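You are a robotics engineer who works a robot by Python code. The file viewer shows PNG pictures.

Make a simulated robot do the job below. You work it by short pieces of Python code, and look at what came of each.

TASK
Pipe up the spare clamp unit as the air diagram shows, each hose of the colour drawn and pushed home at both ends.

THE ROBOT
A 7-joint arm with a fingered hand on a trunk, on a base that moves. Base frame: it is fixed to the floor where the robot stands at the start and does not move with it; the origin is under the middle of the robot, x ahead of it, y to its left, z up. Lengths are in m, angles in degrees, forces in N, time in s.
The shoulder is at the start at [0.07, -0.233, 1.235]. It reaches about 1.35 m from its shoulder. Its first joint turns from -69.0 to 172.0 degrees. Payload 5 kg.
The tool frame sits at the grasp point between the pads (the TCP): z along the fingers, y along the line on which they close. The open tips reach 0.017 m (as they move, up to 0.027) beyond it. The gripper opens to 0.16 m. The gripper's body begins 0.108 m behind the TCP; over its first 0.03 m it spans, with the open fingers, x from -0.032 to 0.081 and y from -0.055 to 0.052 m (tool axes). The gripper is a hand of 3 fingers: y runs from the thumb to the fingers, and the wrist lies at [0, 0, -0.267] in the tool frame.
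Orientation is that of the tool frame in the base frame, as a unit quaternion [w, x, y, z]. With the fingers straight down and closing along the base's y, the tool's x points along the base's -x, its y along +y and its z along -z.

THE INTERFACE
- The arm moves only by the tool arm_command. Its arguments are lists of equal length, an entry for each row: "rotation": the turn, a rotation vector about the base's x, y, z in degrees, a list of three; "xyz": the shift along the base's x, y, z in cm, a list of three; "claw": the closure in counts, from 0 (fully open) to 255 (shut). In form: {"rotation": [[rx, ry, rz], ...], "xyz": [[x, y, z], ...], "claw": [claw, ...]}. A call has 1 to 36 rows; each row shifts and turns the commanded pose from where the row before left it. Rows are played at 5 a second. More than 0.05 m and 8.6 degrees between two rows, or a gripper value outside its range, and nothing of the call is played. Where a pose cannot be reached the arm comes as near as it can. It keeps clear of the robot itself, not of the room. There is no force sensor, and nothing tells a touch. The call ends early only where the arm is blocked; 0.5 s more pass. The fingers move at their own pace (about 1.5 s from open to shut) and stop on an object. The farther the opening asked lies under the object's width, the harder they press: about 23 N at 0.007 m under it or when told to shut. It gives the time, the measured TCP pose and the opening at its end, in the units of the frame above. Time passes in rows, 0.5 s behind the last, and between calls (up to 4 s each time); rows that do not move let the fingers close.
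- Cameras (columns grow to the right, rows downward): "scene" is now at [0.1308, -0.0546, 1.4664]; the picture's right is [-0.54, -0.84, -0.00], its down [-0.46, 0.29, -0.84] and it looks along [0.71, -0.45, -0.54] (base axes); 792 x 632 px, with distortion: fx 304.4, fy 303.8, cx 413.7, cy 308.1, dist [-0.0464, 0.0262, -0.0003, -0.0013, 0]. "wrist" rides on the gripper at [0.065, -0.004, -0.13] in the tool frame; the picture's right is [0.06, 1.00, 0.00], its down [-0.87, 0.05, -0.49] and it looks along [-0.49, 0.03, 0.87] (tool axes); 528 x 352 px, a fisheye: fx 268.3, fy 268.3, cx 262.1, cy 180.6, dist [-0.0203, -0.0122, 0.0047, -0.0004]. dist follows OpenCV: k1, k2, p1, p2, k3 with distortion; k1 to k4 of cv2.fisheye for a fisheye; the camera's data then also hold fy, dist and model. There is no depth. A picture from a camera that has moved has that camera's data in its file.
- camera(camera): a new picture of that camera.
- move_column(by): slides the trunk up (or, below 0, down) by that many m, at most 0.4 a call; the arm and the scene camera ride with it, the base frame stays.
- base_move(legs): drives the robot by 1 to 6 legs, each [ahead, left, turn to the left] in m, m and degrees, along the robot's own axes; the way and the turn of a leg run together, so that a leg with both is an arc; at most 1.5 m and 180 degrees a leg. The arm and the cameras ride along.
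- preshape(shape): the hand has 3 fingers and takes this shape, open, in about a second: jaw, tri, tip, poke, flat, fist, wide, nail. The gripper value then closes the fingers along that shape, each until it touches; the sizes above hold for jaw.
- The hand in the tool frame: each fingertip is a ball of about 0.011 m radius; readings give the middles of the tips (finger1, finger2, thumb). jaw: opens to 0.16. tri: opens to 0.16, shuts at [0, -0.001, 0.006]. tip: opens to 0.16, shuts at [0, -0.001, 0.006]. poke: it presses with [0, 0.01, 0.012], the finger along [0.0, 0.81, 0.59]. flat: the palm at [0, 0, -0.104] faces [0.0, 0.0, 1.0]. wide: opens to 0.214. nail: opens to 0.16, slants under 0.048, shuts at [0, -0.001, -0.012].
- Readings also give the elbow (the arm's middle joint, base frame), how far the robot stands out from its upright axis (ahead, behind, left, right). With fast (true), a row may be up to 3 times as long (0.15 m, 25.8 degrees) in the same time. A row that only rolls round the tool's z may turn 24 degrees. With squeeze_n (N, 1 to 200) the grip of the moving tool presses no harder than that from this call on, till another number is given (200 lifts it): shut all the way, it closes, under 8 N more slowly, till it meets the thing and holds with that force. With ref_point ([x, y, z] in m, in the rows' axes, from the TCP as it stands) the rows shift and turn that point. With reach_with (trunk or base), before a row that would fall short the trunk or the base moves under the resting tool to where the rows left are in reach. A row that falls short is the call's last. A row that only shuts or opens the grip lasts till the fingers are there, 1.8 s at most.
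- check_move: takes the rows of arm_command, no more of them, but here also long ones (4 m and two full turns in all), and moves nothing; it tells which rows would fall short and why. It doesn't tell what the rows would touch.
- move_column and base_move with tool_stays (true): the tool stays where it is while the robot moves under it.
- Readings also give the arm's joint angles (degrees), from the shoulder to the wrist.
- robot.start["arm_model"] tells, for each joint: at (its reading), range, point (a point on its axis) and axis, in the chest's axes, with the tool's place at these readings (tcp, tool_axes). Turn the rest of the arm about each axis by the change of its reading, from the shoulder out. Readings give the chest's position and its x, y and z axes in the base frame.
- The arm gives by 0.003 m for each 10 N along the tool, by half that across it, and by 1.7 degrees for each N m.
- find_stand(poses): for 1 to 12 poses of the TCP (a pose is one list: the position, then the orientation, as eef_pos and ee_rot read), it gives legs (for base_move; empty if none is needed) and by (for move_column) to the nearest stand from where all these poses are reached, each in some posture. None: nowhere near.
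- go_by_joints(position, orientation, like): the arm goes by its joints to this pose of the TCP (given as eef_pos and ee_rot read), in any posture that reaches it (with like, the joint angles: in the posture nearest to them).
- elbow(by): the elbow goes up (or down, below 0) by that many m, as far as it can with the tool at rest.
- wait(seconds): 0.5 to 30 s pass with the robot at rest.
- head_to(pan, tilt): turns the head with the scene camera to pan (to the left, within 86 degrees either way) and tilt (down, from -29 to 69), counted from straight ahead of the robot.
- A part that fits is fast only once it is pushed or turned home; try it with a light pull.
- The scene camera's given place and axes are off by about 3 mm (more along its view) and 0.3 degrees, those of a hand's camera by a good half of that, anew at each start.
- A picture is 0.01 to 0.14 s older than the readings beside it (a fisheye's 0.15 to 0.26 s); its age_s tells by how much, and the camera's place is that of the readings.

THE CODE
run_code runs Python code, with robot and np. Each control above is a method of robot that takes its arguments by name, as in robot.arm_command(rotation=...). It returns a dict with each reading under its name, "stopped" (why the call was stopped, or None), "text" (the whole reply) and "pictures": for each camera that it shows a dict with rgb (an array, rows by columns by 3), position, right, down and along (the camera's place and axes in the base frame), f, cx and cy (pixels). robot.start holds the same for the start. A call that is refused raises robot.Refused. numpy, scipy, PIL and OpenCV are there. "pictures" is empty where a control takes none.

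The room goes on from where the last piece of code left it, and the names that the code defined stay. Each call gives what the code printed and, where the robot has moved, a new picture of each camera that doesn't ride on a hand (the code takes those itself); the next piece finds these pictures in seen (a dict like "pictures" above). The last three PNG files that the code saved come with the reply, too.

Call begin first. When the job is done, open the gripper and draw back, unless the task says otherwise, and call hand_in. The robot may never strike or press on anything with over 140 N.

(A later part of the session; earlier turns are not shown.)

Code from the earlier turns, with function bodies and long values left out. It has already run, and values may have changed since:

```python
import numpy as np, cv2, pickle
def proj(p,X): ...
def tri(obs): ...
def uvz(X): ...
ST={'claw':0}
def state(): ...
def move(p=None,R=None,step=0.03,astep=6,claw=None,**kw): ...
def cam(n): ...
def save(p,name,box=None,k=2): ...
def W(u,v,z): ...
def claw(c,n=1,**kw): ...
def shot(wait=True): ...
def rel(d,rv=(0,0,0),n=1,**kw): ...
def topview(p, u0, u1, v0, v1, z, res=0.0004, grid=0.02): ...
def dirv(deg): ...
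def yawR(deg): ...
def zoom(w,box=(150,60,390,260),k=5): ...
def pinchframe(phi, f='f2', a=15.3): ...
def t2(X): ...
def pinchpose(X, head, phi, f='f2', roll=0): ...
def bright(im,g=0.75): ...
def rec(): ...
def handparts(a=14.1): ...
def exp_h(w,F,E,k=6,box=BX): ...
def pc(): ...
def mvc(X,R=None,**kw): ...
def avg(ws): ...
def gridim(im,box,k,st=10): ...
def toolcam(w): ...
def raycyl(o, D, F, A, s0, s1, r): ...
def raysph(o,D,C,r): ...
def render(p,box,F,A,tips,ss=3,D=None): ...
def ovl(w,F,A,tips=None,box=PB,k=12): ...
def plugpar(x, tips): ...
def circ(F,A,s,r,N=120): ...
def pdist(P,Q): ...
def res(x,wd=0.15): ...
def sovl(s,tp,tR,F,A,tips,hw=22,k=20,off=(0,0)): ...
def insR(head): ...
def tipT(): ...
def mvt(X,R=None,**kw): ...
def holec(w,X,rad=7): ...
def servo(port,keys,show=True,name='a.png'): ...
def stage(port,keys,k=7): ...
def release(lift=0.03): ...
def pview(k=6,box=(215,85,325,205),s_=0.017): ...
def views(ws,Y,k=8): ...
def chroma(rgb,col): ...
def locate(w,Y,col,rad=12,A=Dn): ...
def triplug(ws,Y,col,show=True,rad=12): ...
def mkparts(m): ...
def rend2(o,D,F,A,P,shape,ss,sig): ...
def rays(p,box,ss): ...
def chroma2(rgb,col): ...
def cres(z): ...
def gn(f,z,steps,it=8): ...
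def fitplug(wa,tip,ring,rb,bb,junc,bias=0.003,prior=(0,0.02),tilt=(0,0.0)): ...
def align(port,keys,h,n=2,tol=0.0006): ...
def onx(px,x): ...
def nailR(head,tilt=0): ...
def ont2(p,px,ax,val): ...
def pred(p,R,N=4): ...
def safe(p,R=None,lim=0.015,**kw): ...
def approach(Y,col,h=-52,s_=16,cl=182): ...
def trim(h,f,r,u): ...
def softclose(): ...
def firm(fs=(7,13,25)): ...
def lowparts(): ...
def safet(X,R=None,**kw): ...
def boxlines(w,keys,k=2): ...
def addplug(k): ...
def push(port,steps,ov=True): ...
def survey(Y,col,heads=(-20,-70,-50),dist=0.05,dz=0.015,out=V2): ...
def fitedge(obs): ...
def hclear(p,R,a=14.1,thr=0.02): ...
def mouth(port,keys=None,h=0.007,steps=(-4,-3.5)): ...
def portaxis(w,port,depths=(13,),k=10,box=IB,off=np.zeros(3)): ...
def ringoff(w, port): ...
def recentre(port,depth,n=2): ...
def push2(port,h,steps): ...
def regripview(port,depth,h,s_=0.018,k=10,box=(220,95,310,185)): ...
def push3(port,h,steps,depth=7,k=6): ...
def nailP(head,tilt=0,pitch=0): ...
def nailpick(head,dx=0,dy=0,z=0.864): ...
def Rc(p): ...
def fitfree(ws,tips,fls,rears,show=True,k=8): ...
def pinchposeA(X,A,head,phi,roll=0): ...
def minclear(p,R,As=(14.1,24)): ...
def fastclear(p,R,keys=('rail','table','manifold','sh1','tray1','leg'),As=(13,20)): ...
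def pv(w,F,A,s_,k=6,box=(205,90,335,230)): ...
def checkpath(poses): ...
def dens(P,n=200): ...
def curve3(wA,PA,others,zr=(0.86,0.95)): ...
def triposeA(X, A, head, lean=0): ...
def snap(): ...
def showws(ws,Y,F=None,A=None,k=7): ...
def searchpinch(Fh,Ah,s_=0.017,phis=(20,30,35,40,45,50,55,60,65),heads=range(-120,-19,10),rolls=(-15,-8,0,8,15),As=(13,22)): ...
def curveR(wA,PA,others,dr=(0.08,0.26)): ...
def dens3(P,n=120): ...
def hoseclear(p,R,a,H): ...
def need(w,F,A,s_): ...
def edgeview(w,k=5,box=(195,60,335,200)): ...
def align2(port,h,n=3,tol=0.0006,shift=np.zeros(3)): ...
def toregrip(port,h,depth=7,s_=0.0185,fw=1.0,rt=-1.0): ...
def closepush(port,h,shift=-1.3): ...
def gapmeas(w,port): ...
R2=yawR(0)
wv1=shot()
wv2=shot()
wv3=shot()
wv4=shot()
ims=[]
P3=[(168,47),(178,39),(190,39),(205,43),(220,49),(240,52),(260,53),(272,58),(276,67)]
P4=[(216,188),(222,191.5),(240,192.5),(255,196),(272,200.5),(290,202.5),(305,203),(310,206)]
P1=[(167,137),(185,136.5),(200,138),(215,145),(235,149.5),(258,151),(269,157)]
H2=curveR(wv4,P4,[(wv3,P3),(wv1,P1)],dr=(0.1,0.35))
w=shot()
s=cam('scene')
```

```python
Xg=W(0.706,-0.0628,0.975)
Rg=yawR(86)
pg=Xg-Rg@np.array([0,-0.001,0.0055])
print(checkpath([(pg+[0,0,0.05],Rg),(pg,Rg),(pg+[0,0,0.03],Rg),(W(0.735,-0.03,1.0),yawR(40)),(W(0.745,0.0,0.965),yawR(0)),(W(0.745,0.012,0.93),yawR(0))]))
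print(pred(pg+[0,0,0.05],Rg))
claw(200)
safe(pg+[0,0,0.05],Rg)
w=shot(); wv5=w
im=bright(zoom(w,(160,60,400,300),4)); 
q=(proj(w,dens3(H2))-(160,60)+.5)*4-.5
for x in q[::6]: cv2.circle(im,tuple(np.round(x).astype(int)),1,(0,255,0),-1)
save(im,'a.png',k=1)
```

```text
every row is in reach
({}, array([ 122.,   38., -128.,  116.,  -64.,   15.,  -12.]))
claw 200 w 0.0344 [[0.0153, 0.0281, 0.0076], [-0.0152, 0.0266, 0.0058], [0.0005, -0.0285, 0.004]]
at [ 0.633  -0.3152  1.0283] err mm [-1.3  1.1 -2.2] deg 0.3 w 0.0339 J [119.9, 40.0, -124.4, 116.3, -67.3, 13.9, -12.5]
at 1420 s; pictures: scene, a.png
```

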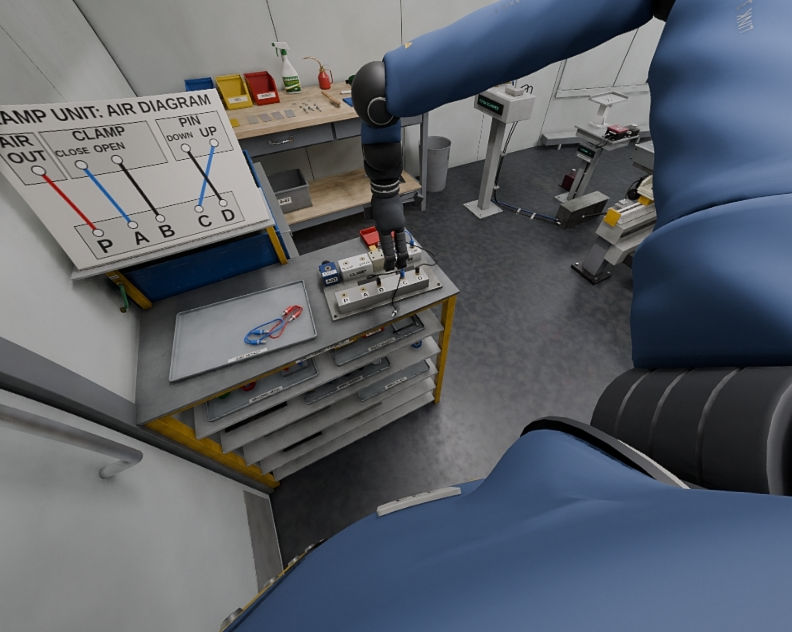

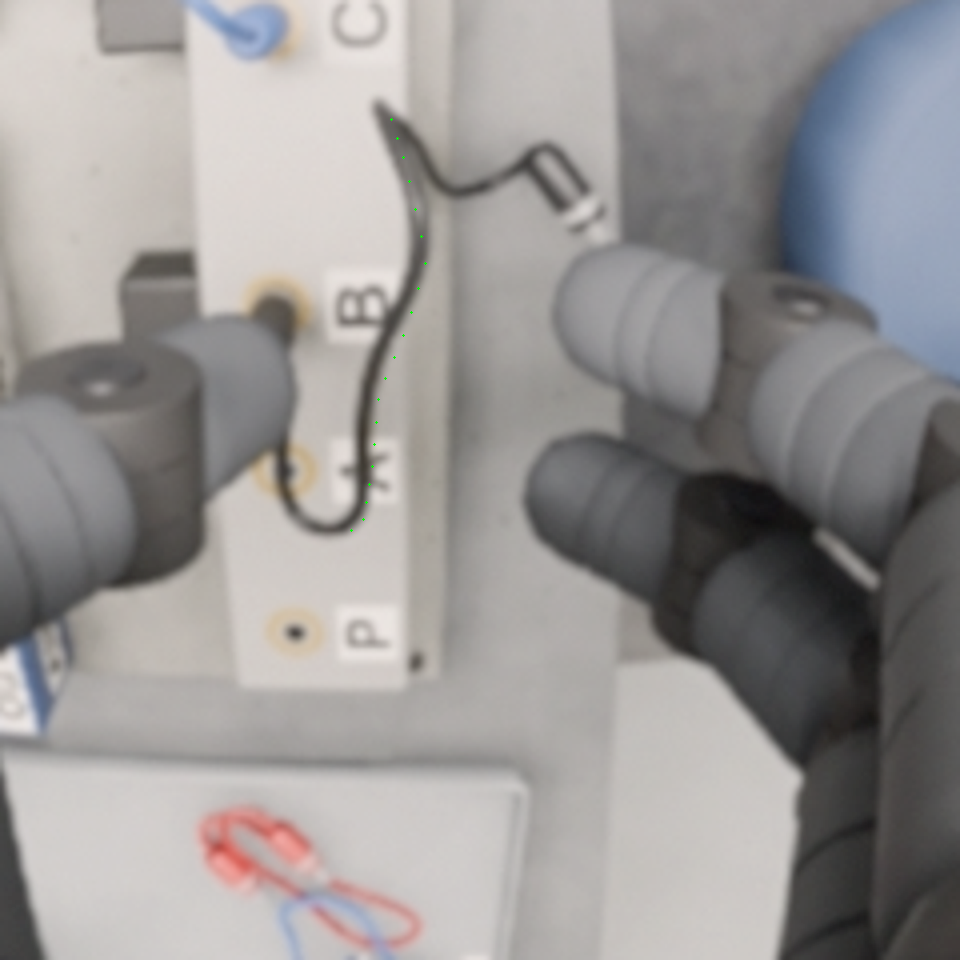

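```python
Xg=W(0.706,-0.0638,0.9735)
pg=Xg-Rg@np.array([0,-0.001,0.0045])
move(pg,Rg,step=0.012)
w0=shot()
claw(235,squeeze_n=4); w1=shot()
claw(255,n=2,squeeze_n=4); w2=shot()
save(np.hstack([bright(zoom(w_,(200,70,340,260),4)) for w_ in (w0,w1,w2)]),'a.png',k=1)
```

```text
at [ 0.6339 -0.3173  0.9786] err mm [-0.  -0.1  0.6] deg 0.6 w 0.0339 J [115.5, 39.3, -125.1, 115.3, -65.7, 10.2, -12.6]
claw 235 w 0.0159 [[0.0151, 0.0167, 0.0052], [-0.0145, 0.0171, 0.0051], [-0.0002, -0.0172, 0.0037]]
claw 255 w 0.0 [[0.0151, 0.0075, 0.0071], [-0.0149, 0.0074, 0.0069], [0.0003, -0.0118, 0.0057]]
at 1426 s; pictures: scene, a.png
```

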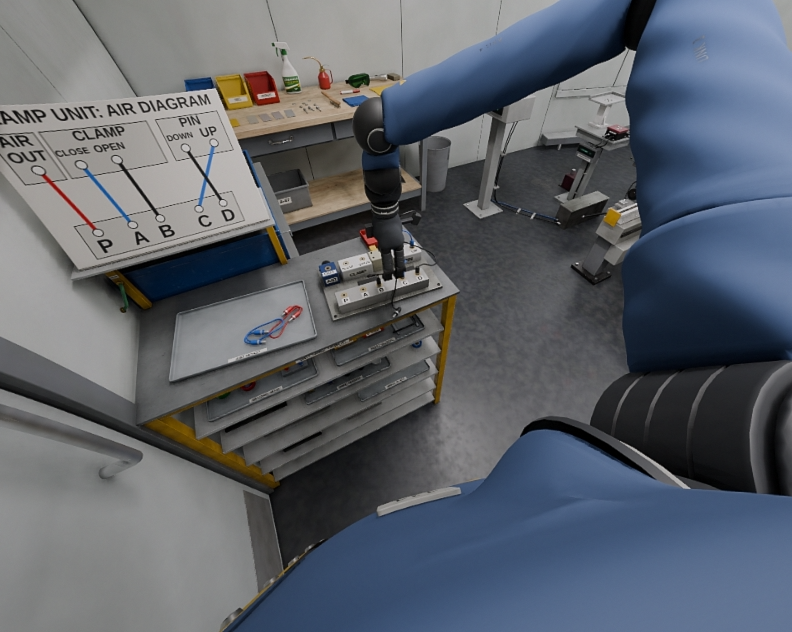

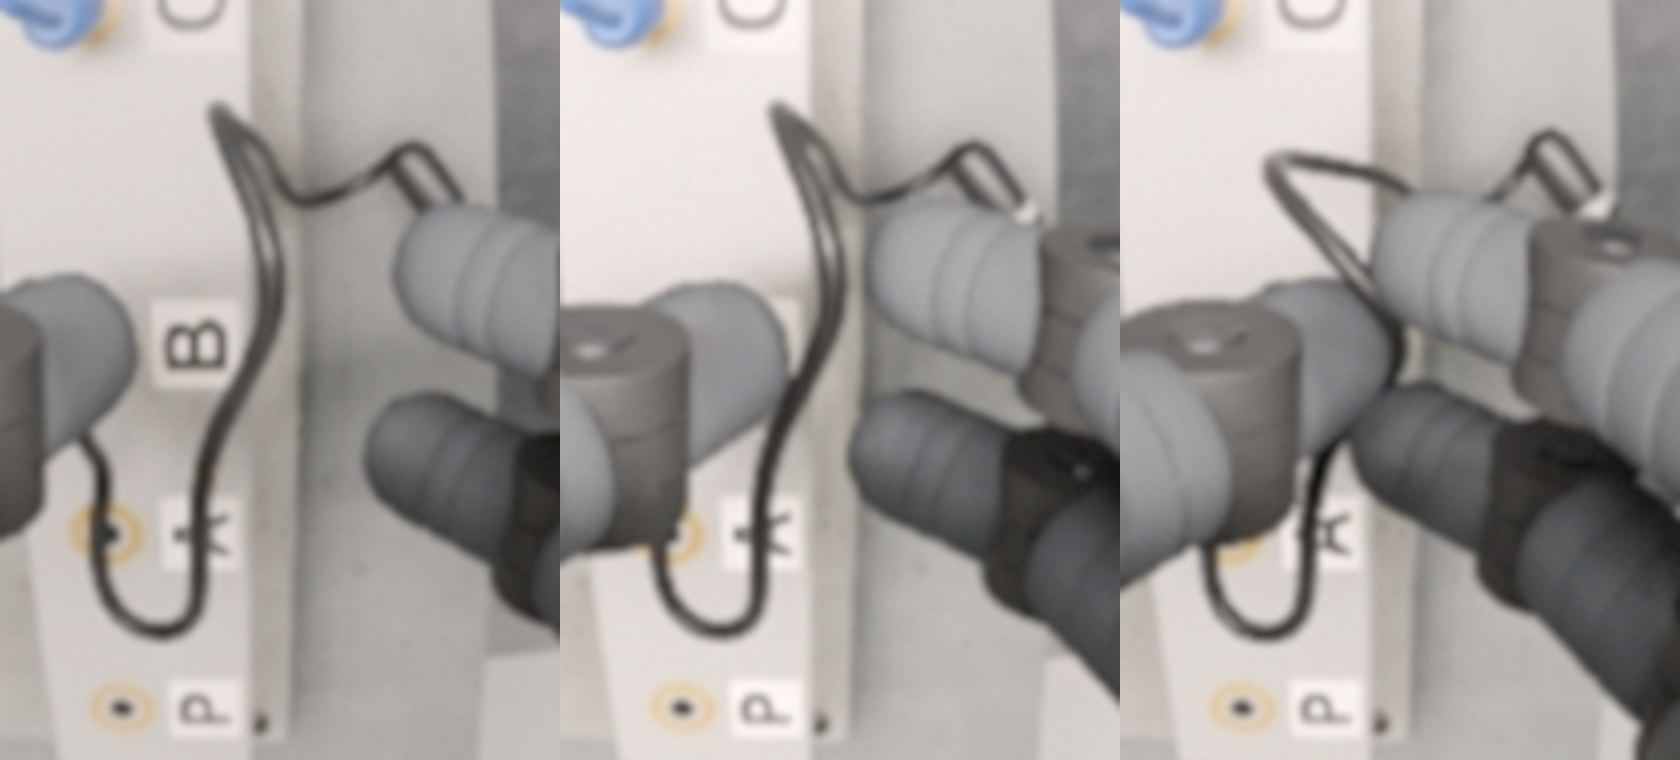

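```python
ims=[]
for X,y in [(W(0.712,-0.060,1.005),80),(W(0.735,-0.035,1.0),35)]:
    move(X,yawR(y),step=0.008,astep=5); w=shot(); s=cam('scene'); q=proj(s,W(0.73,-0.05,0.9)).astype(int)
    ims.append(np.vstack([bright(zoom(w,(160,20,380,260),3)),zoom(s,(q[0]-55,q[1]-55,q[0]+55,q[1]+55),6)]))
save(np.hstack(ims),'a.png',k=1)
```

```text
at [ 0.6418 -0.3175  1.0044] err mm [ 1.3 -0.7 -0.6] deg 0.3 w 0.0 J [117.5, 39.1, -123.9, 116.4, -67.0, 11.4, -5.5]
at [ 0.67   -0.3031  1.0014] err mm [-1.  -1.2  1.4] deg 0.4 w 0.0 J [114.8, 39.3, -119.7, 119.2, -69.2, 9.9, 43.3]
at 1431 s; pictures: scene, a.png
```

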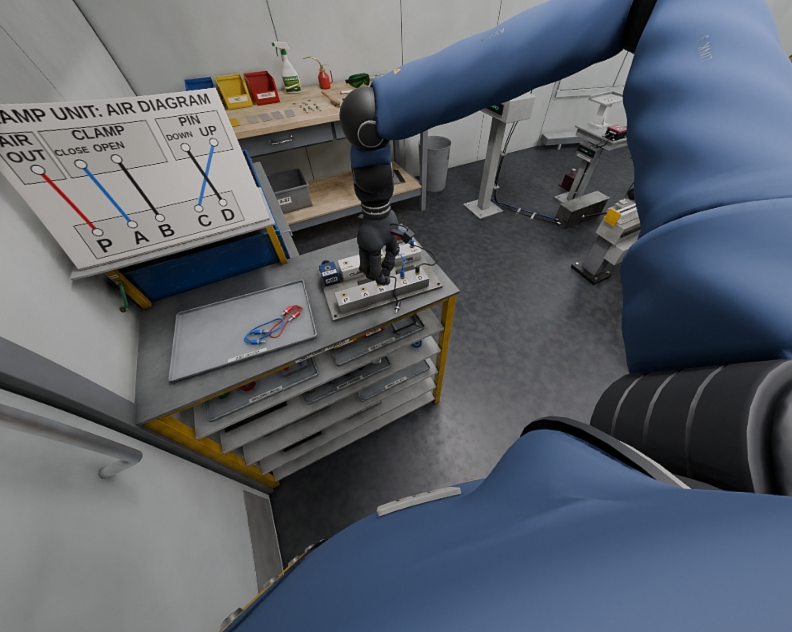

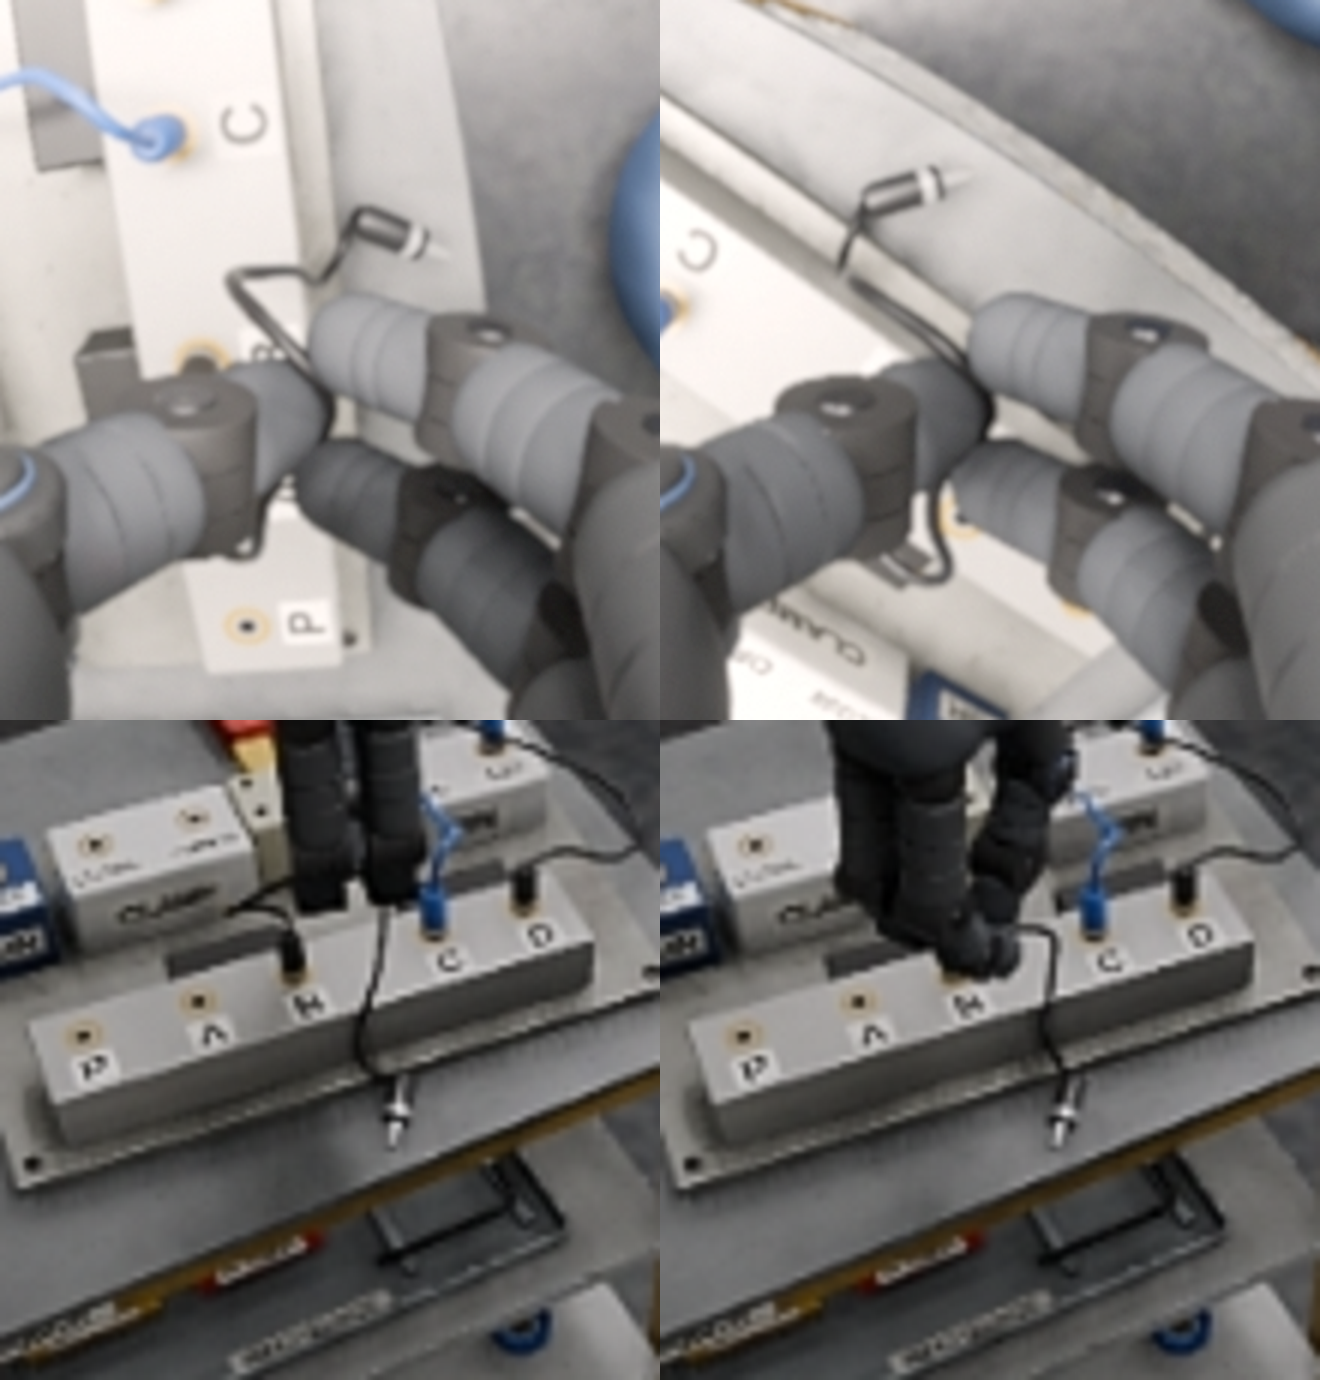

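```python
def look2(Xc=W(0.73,-0.02,0.88)):
    w=shot(); s=cam('scene'); q=proj(s,Xc).astype(int)
    return np.vstack([bright(zoom(w,(150,0,370,260),3)),zoom(s,(q[0]-55,q[1]-55,q[0]+55,q[1]+55),6)])
print(checkpath([(W(0.738,-0.015,1.005),yawR(-25))]))
ims=[]
for X,y in [(W(0.738,-0.022,1.008),0),(W(0.738,-0.014,1.003),-25)]:
    move(X,yawR(y),step=0.008,astep=5); ims.append(look2())
save(np.hstack(ims),'a.png',k=1)
```

```text
every row is in reach
at [ 0.6786 -0.2904  1.0076] err mm [ 0.   0.5 -0.4] deg 0.4 w 0.0 J [114.2, 39.6, -117.6, 121.1, -71.3, 9.7, 80.0]
at [ 0.6832 -0.2822  1.0016] err mm [ 1.7  1.3 -1.4] deg 0.1 w 0.0 J [112.8, 40.6, -116.1, 122.3, -72.0, 8.4, 105.4]
at 1438 s; pictures: scene, a.png
```

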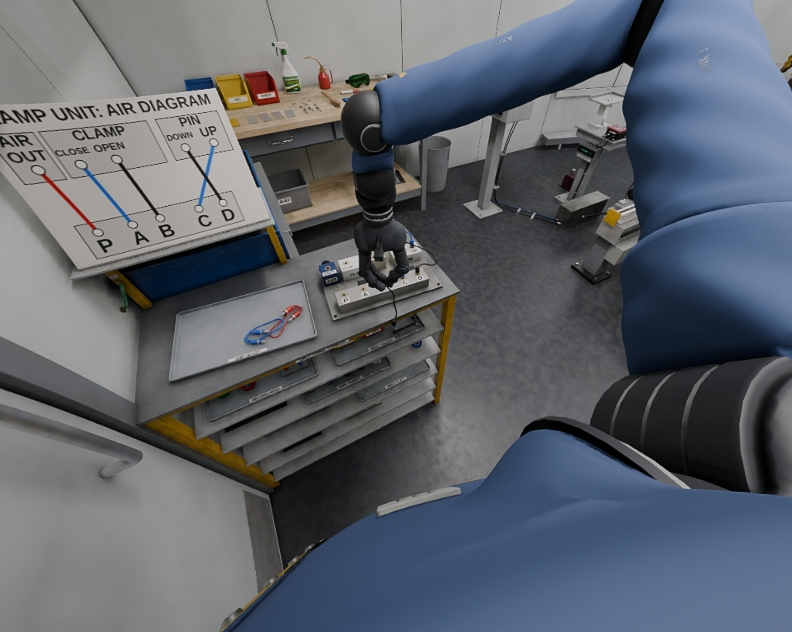

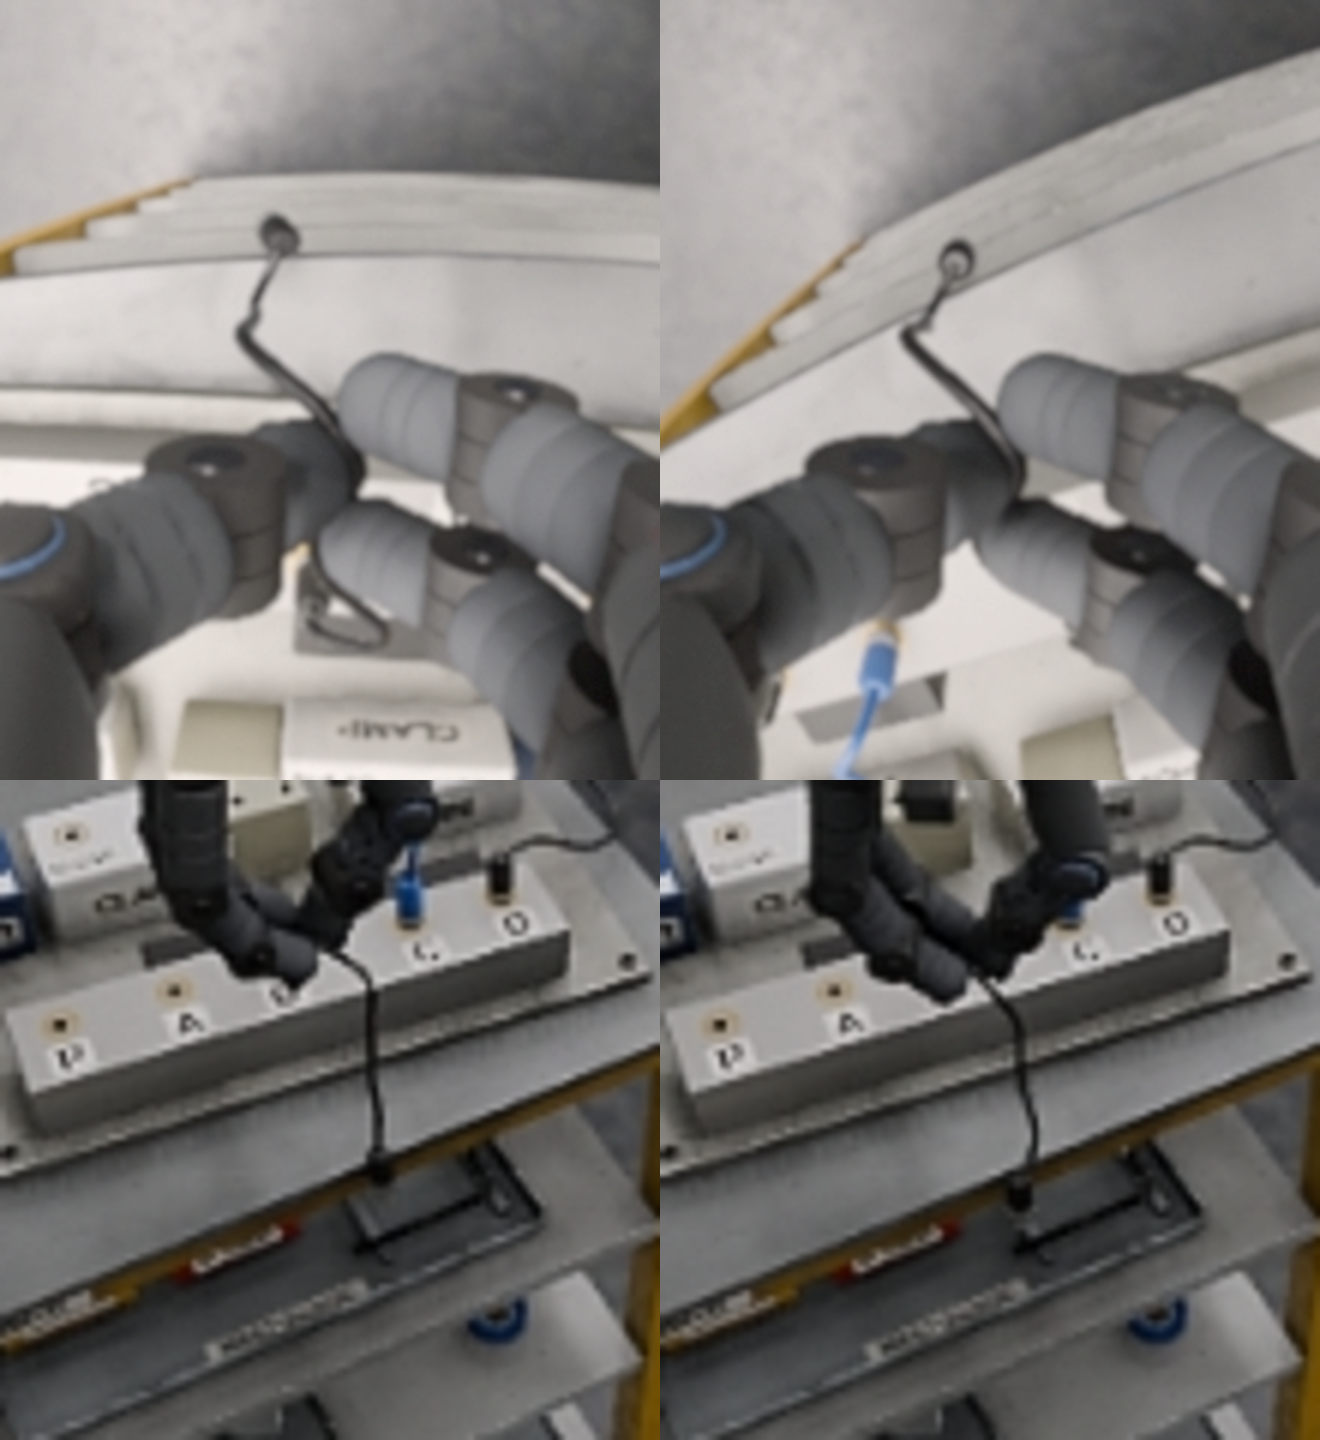

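```python
ims=[]
for X,y in [(W(0.738,0.006,0.965),-10),(W(0.738,0.016,0.925),0)]:
    move(X,yawR(y),step=0.008,astep=5); 
    w=shot(); s=cam('scene'); q=proj(s,W(0.73,-0.02,0.86)).astype(int)
    ims.append(np.vstack([bright(zoom(w,(150,40,370,300),3)),zoom(s,(q[0]-55,q[1]-55,q[0]+55,q[1]+55),6)]))
save(np.hstack(ims),'a.png',k=1)
```

```text
at [ 0.688  -0.2658  0.9655] err mm [-0.8 -0.9  0.5] deg 0.5 w 0.0 J [110.7, 40.8, -118.3, 124.1, -69.6, 4.7, 92.1]
at [ 0.6922 -0.2545  0.9249] err mm [-0.3  1.1 -0.1] deg 0.6 w 0.0 J [107.8, 40.3, -120.4, 124.4, -67.1, 0.9, 81.7]
at 1443 s; pictures: scene, a.png
```

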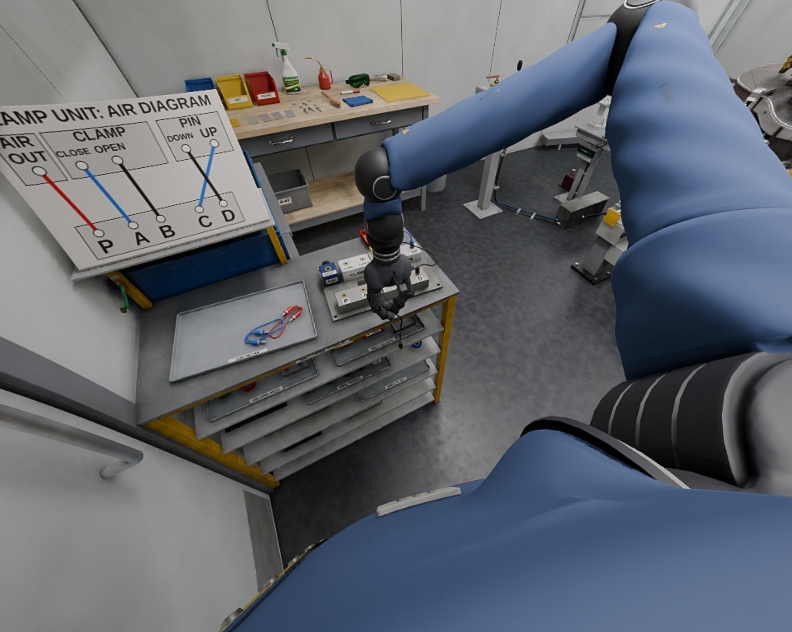

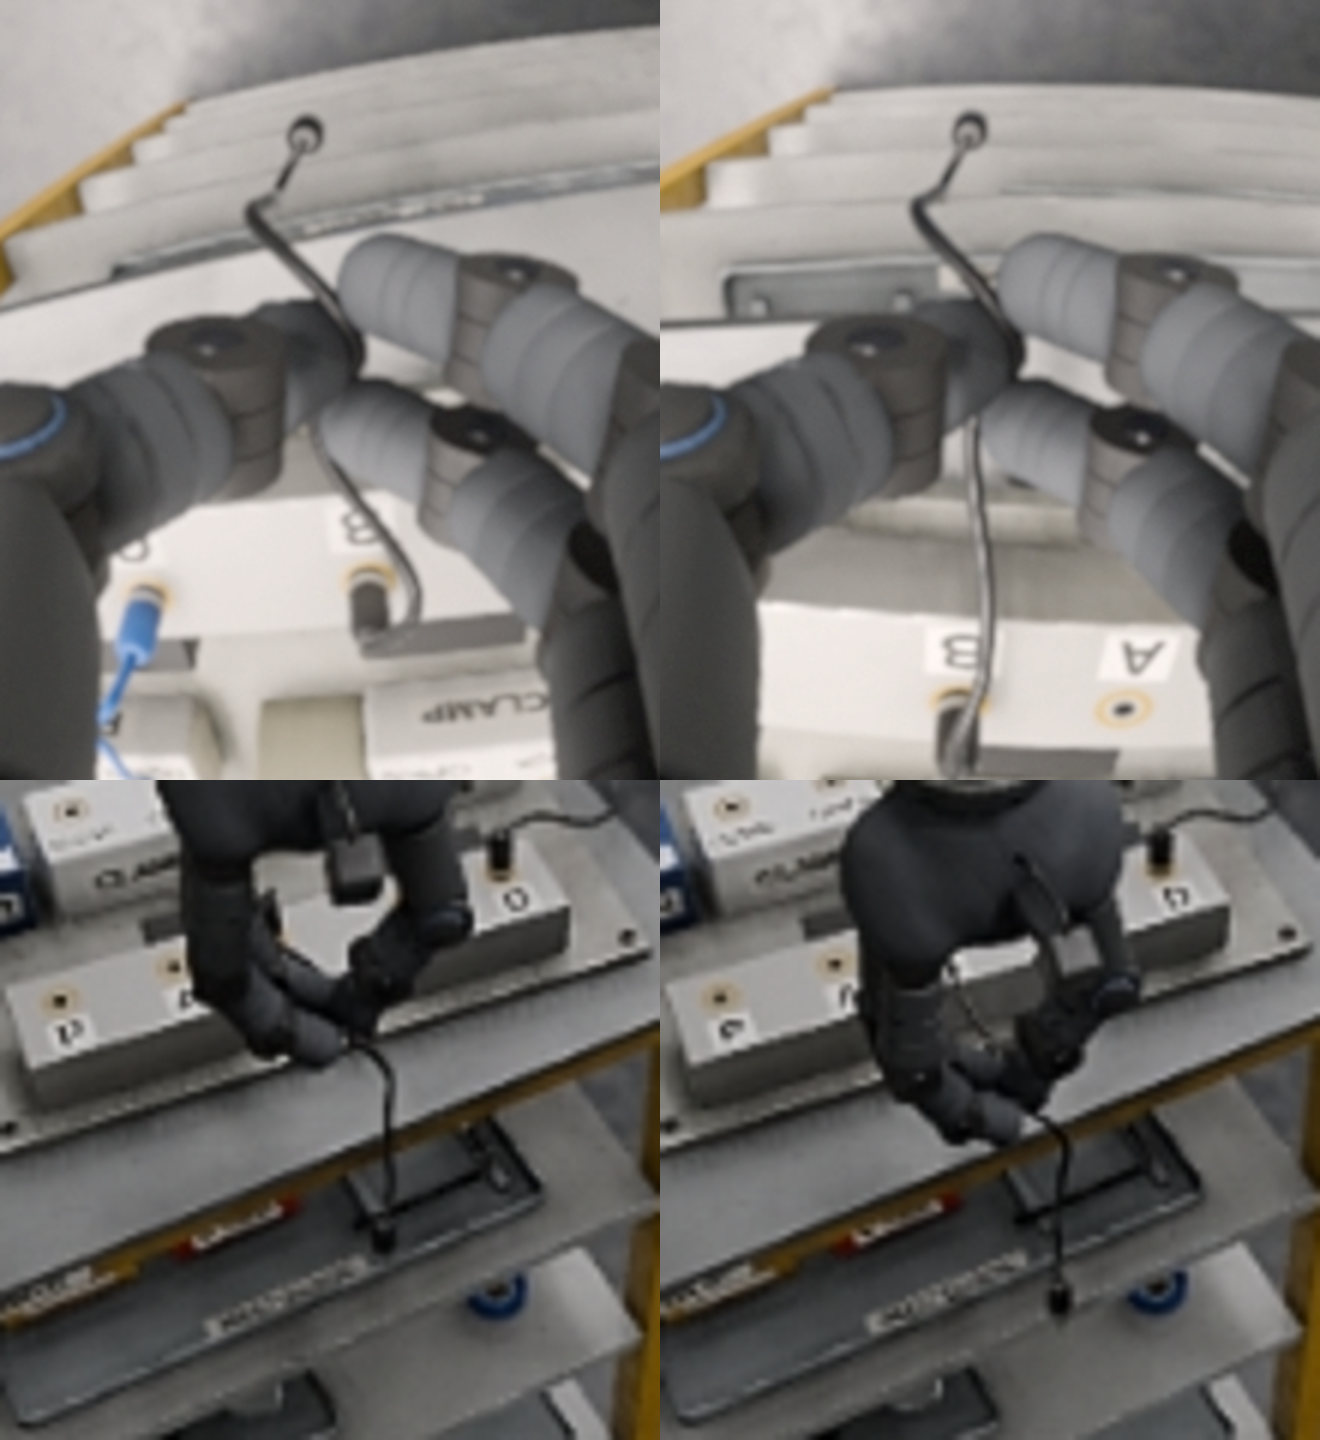

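```python
X=W(0.738,0.009,0.895); print(hclear(X,yawR(0),11,0.03))
move(X,yawR(0),step=0.008)
ims=[]
def look3():
    w=shot(); s=cam('scene'); q=proj(s,W(0.73,-0.02,0.84)).astype(int)
    return np.vstack([bright(zoom(w,(150,40,370,300),2.5 and 3)[::1]),zoom(s,(q[0]-55,q[1]-55,q[0]+55,q[1]+55),6)])
claw(235); claw(205); ims.append(look3())
rel([0,0,0.07],n=4); ims.append(look3()); wv6=shot(); sv6=cam('scene')
save(np.hstack(ims),'a.png',k=1)
```

```text
{'table': (14.7, 'f2nail'), 'rail': (26.7, 'f2nail')}
at [ 0.6906 -0.2636  0.8949] err mm [ 0.7 -1.5 -0.1] deg 0.3 w 0.0 J [105.0, 39.6, -121.0, 122.4, -66.0, -1.7, 80.5]
claw 235 w 0.0132 [[0.0151, 0.0169, 0.0054], [-0.0149, 0.0168, 0.0051], [-0.0003, -0.0186, 0.0051]]
claw 205 w 0.0306 [[0.0141, 0.0264, 0.0059], [-0.0153, 0.0259, 0.0067], [0.0002, -0.0285, 0.0049]]
at 1452 s; pictures: scene, a.png
```

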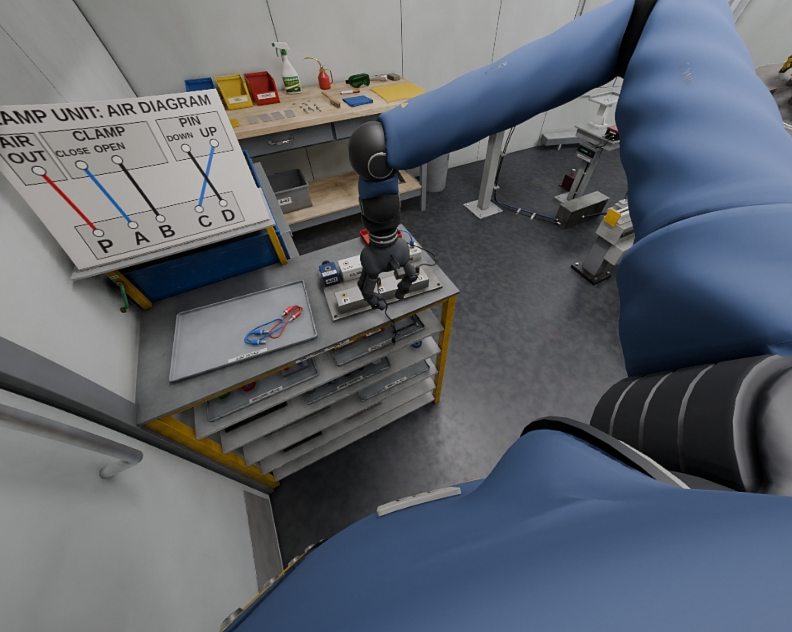

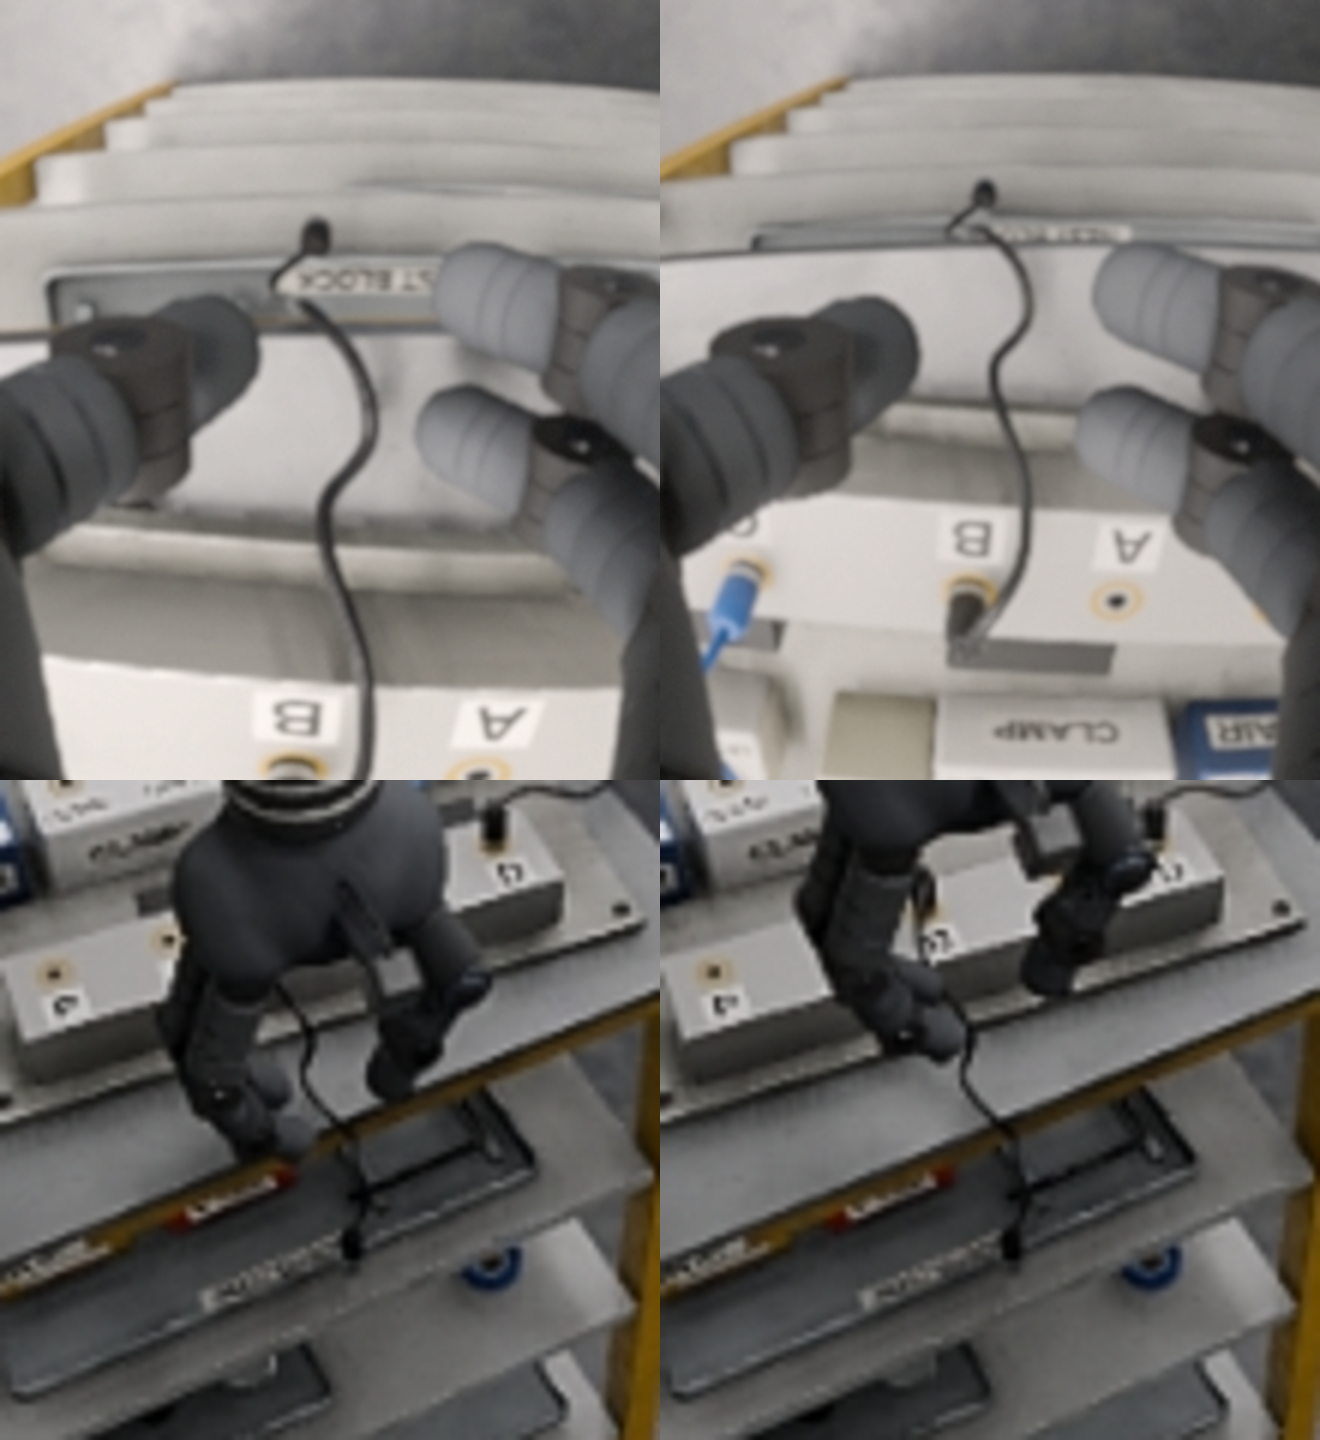

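```python
q=proj(sv6,W(0.73,-0.02,0.84)).astype(int)
Y,r_=tri([(wv6,np.array([258.3,104.])),(sv6,q-55+np.array([58.5,77.8]))]); print(uvz(Y),t2(Y),r_)
PHI=45; c,e,l,n=pinchframe(PHI,'f1')
p1,R1=pinchpose(W(0.725,0.075,0.86),-75,PHI,'f1')
p2,R2=pinchpose(Y-dirv(-75)*0.06+[0,0,0.012],-75,PHI,'f1')
print(uvz(p1),uvz(p2)); print(pred(p1,R1)); print(hclear(p2,R2,32,0.04))
print(checkpath([(W(0.738,0.06,0.95),yawR(0)),(p1,R1),(p2,R2)]))
```

```text
[ 0.7311 -0.0097  0.7378] [ 0.7282 -0.0657  0.7378] [array([-0.7, -0.4]), array([-0.4, -0. ])]
[0.7225 0.0731 0.8687] [0.713  0.0464 0.7585]
({}, array([  75.,   67., -119.,  144.,   -3.,  -62.,   33.]))
{'rail': (37.3, 'f2dj')}
every row is in reach
at 1452 s; pictures: scene
```

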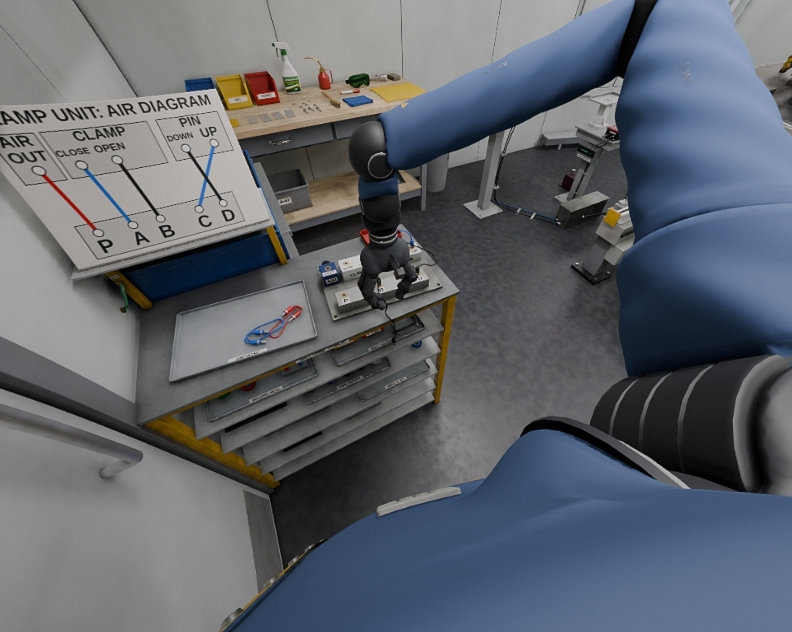

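```python
claw(188)
safe(W(0.738,0.06,0.95),yawR(0))
safe(p1,R1)
ws=survey(Y,'black',heads=(-75,-20,-45),dist=0.06,dz=0.012)
showws(ws,Y)
save(np.hstack([bright(zoom(w_,(130,0,400,260),2),0.7) for w_ in ws]),'b.png',k=1)
```

```text
claw 188 w 0.0409 [[0.0155, 0.0309, 0.0054], [-0.0147, 0.0304, 0.0062], [-0.0007, -0.0334, 0.0052]]
at [ 0.7087 -0.2174  0.9493] err mm [ 0.1 -2.7 -0.7] deg 0.4 w 0.0412 J [110.2, 41.3, -119.5, 130.7, -68.4, 1.0, 87.2]
at [ 0.7005 -0.1954  0.8689] err mm [1.5 1.4 0.2] deg 0.4 w 0.0414 J [90.5, 61.7, -137.9, 144.5, 3.6, -63.0, 35.3]
at [ 0.6784 -0.2172  0.7596] err mm [-2.   1.   1.1] deg 0.5 w 0.0414 J [64.2, 62.5, -121.3, 132.4, 19.2, -56.3, 14.6]
at [ 0.6414 -0.2134  0.7583] err mm [ 1.9 -1.9 -0.2] deg 0.4 w 0.0414 J [79.0, 70.5, -121.9, 117.0, -14.6, 4.2, -7.5]
at [ 0.6497 -0.2228  0.7584] err mm [-0.8  1.4 -0.1] deg 0.5 w 0.0414 J [72.8, 70.8, -120.8, 124.7, -2.4, -20.1, 7.1]
at 1463 s; pictures: scene, a.png, b.png
```

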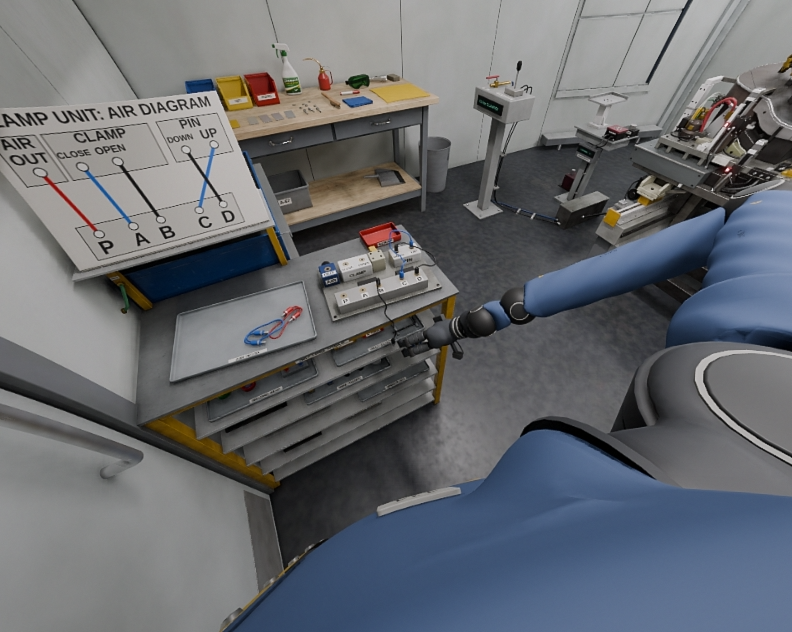

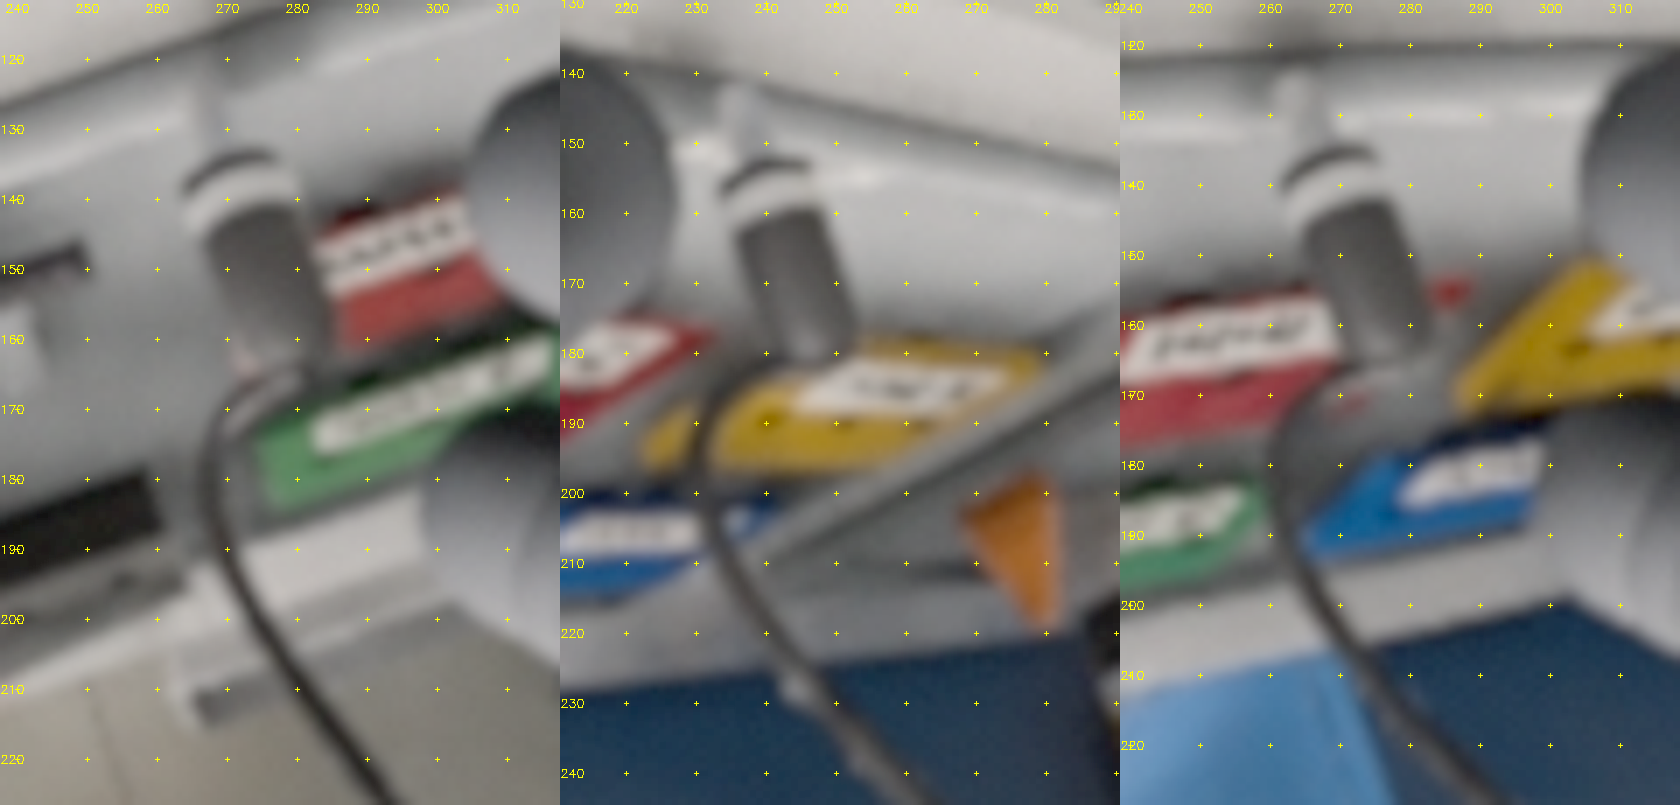

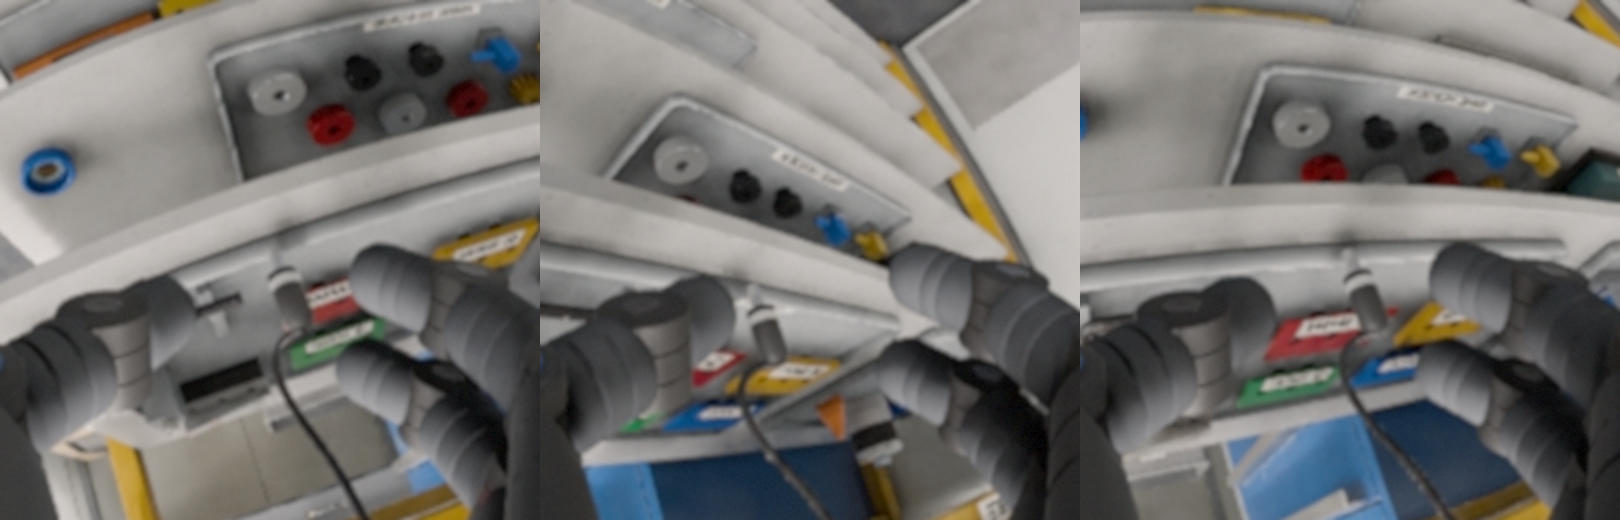

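```python
Fh,Ah=fitfree(ws,[(266.3,123),(236,143),(264,124.5)],[(271.2,137),(240,155.5),(268.3,137.8)],[(279.5,163),(247.5,179.5),(276.5,163)])
searchpinch(Fh,Ah,phis=(15,20,25,30,35,40,45,50))
```

```text
T [ 0.7329 -0.0155  0.7013] [array([ 0.2, -0.1]), array([ 0.2, -0.9]), array([-0.2,  1. ])] 
F [ 0.7322 -0.0153  0.7151] [array([-0.2, -0.6]), array([ 0.1, -0.4]), array([0.1, 1. ])] 
B [ 0.7306 -0.0146  0.7395] [array([-0.5, -1. ]), array([-0.1,  0. ]), array([0.4, 1. ])] 0.038327680453200265
F [ 0.7325 -0.0158  0.7143] [ 0.7292 -0.0719  0.7143] A [ 0.0899 -0.0674 -0.9937] tilt 6.4502109175899065 rms 0.6200674064719867
15 [(-4.8, -60, -15), (-5.2, -50, -15), (-5.7, -40, -15), (-5.7, -50, -8)] roll0 [(-9.9, -50, 0), (-12.2, -40, 0)]
20 [(0.1, -50, -15), (-0.9, -60, -15), (-2.8, -40, -15), (-3.3, -30, -15)] roll0 [(-9.1, -40, 0), (-10.1, -60, 0)]
25 [(7.6, -50, -15), (4.2, -60, -15), (2.3, -50, -8), (1.0, -40, -15)] roll0 [(-3.3, -50, 0), (-5.0, -60, 0)]
30 [(15.6, -50, -15), (9.4, -50, -8), (9.4, -60, -15), (7.5, -40, -15)] roll0 [(2.6, -50, 0), (-2.1, -60, 0)]
35 [(20.4, -50, -15), (14.9, -40, -15), (14.7, -60, -15), (14.5, -50, -8)] roll0 [(7.8, -50, 0), (1.6, -60, 0)]
40 [(23.3, -50, -15), (22.2, -40, -15), (19.1, -60, -15), (18.7, -50, -8)] roll0 [(11.7, -50, 0), (5.6, -60, 0)]
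45 [(23.2, -60, -15), (23.0, -50, -15), (22.1, -40, -15), (20.5, -50, -8)] roll0 [(15.5, -50, 0), (10.2, -60, 0)]
50 [(24.2, -60, -15), (22.8, -50, -15), (22.2, -40, -15), (21.0, -60, -8)] roll0 [(17.9, -50, 0), (15.2, -40, 0)]
at 1463 s; pictures: a.png
```

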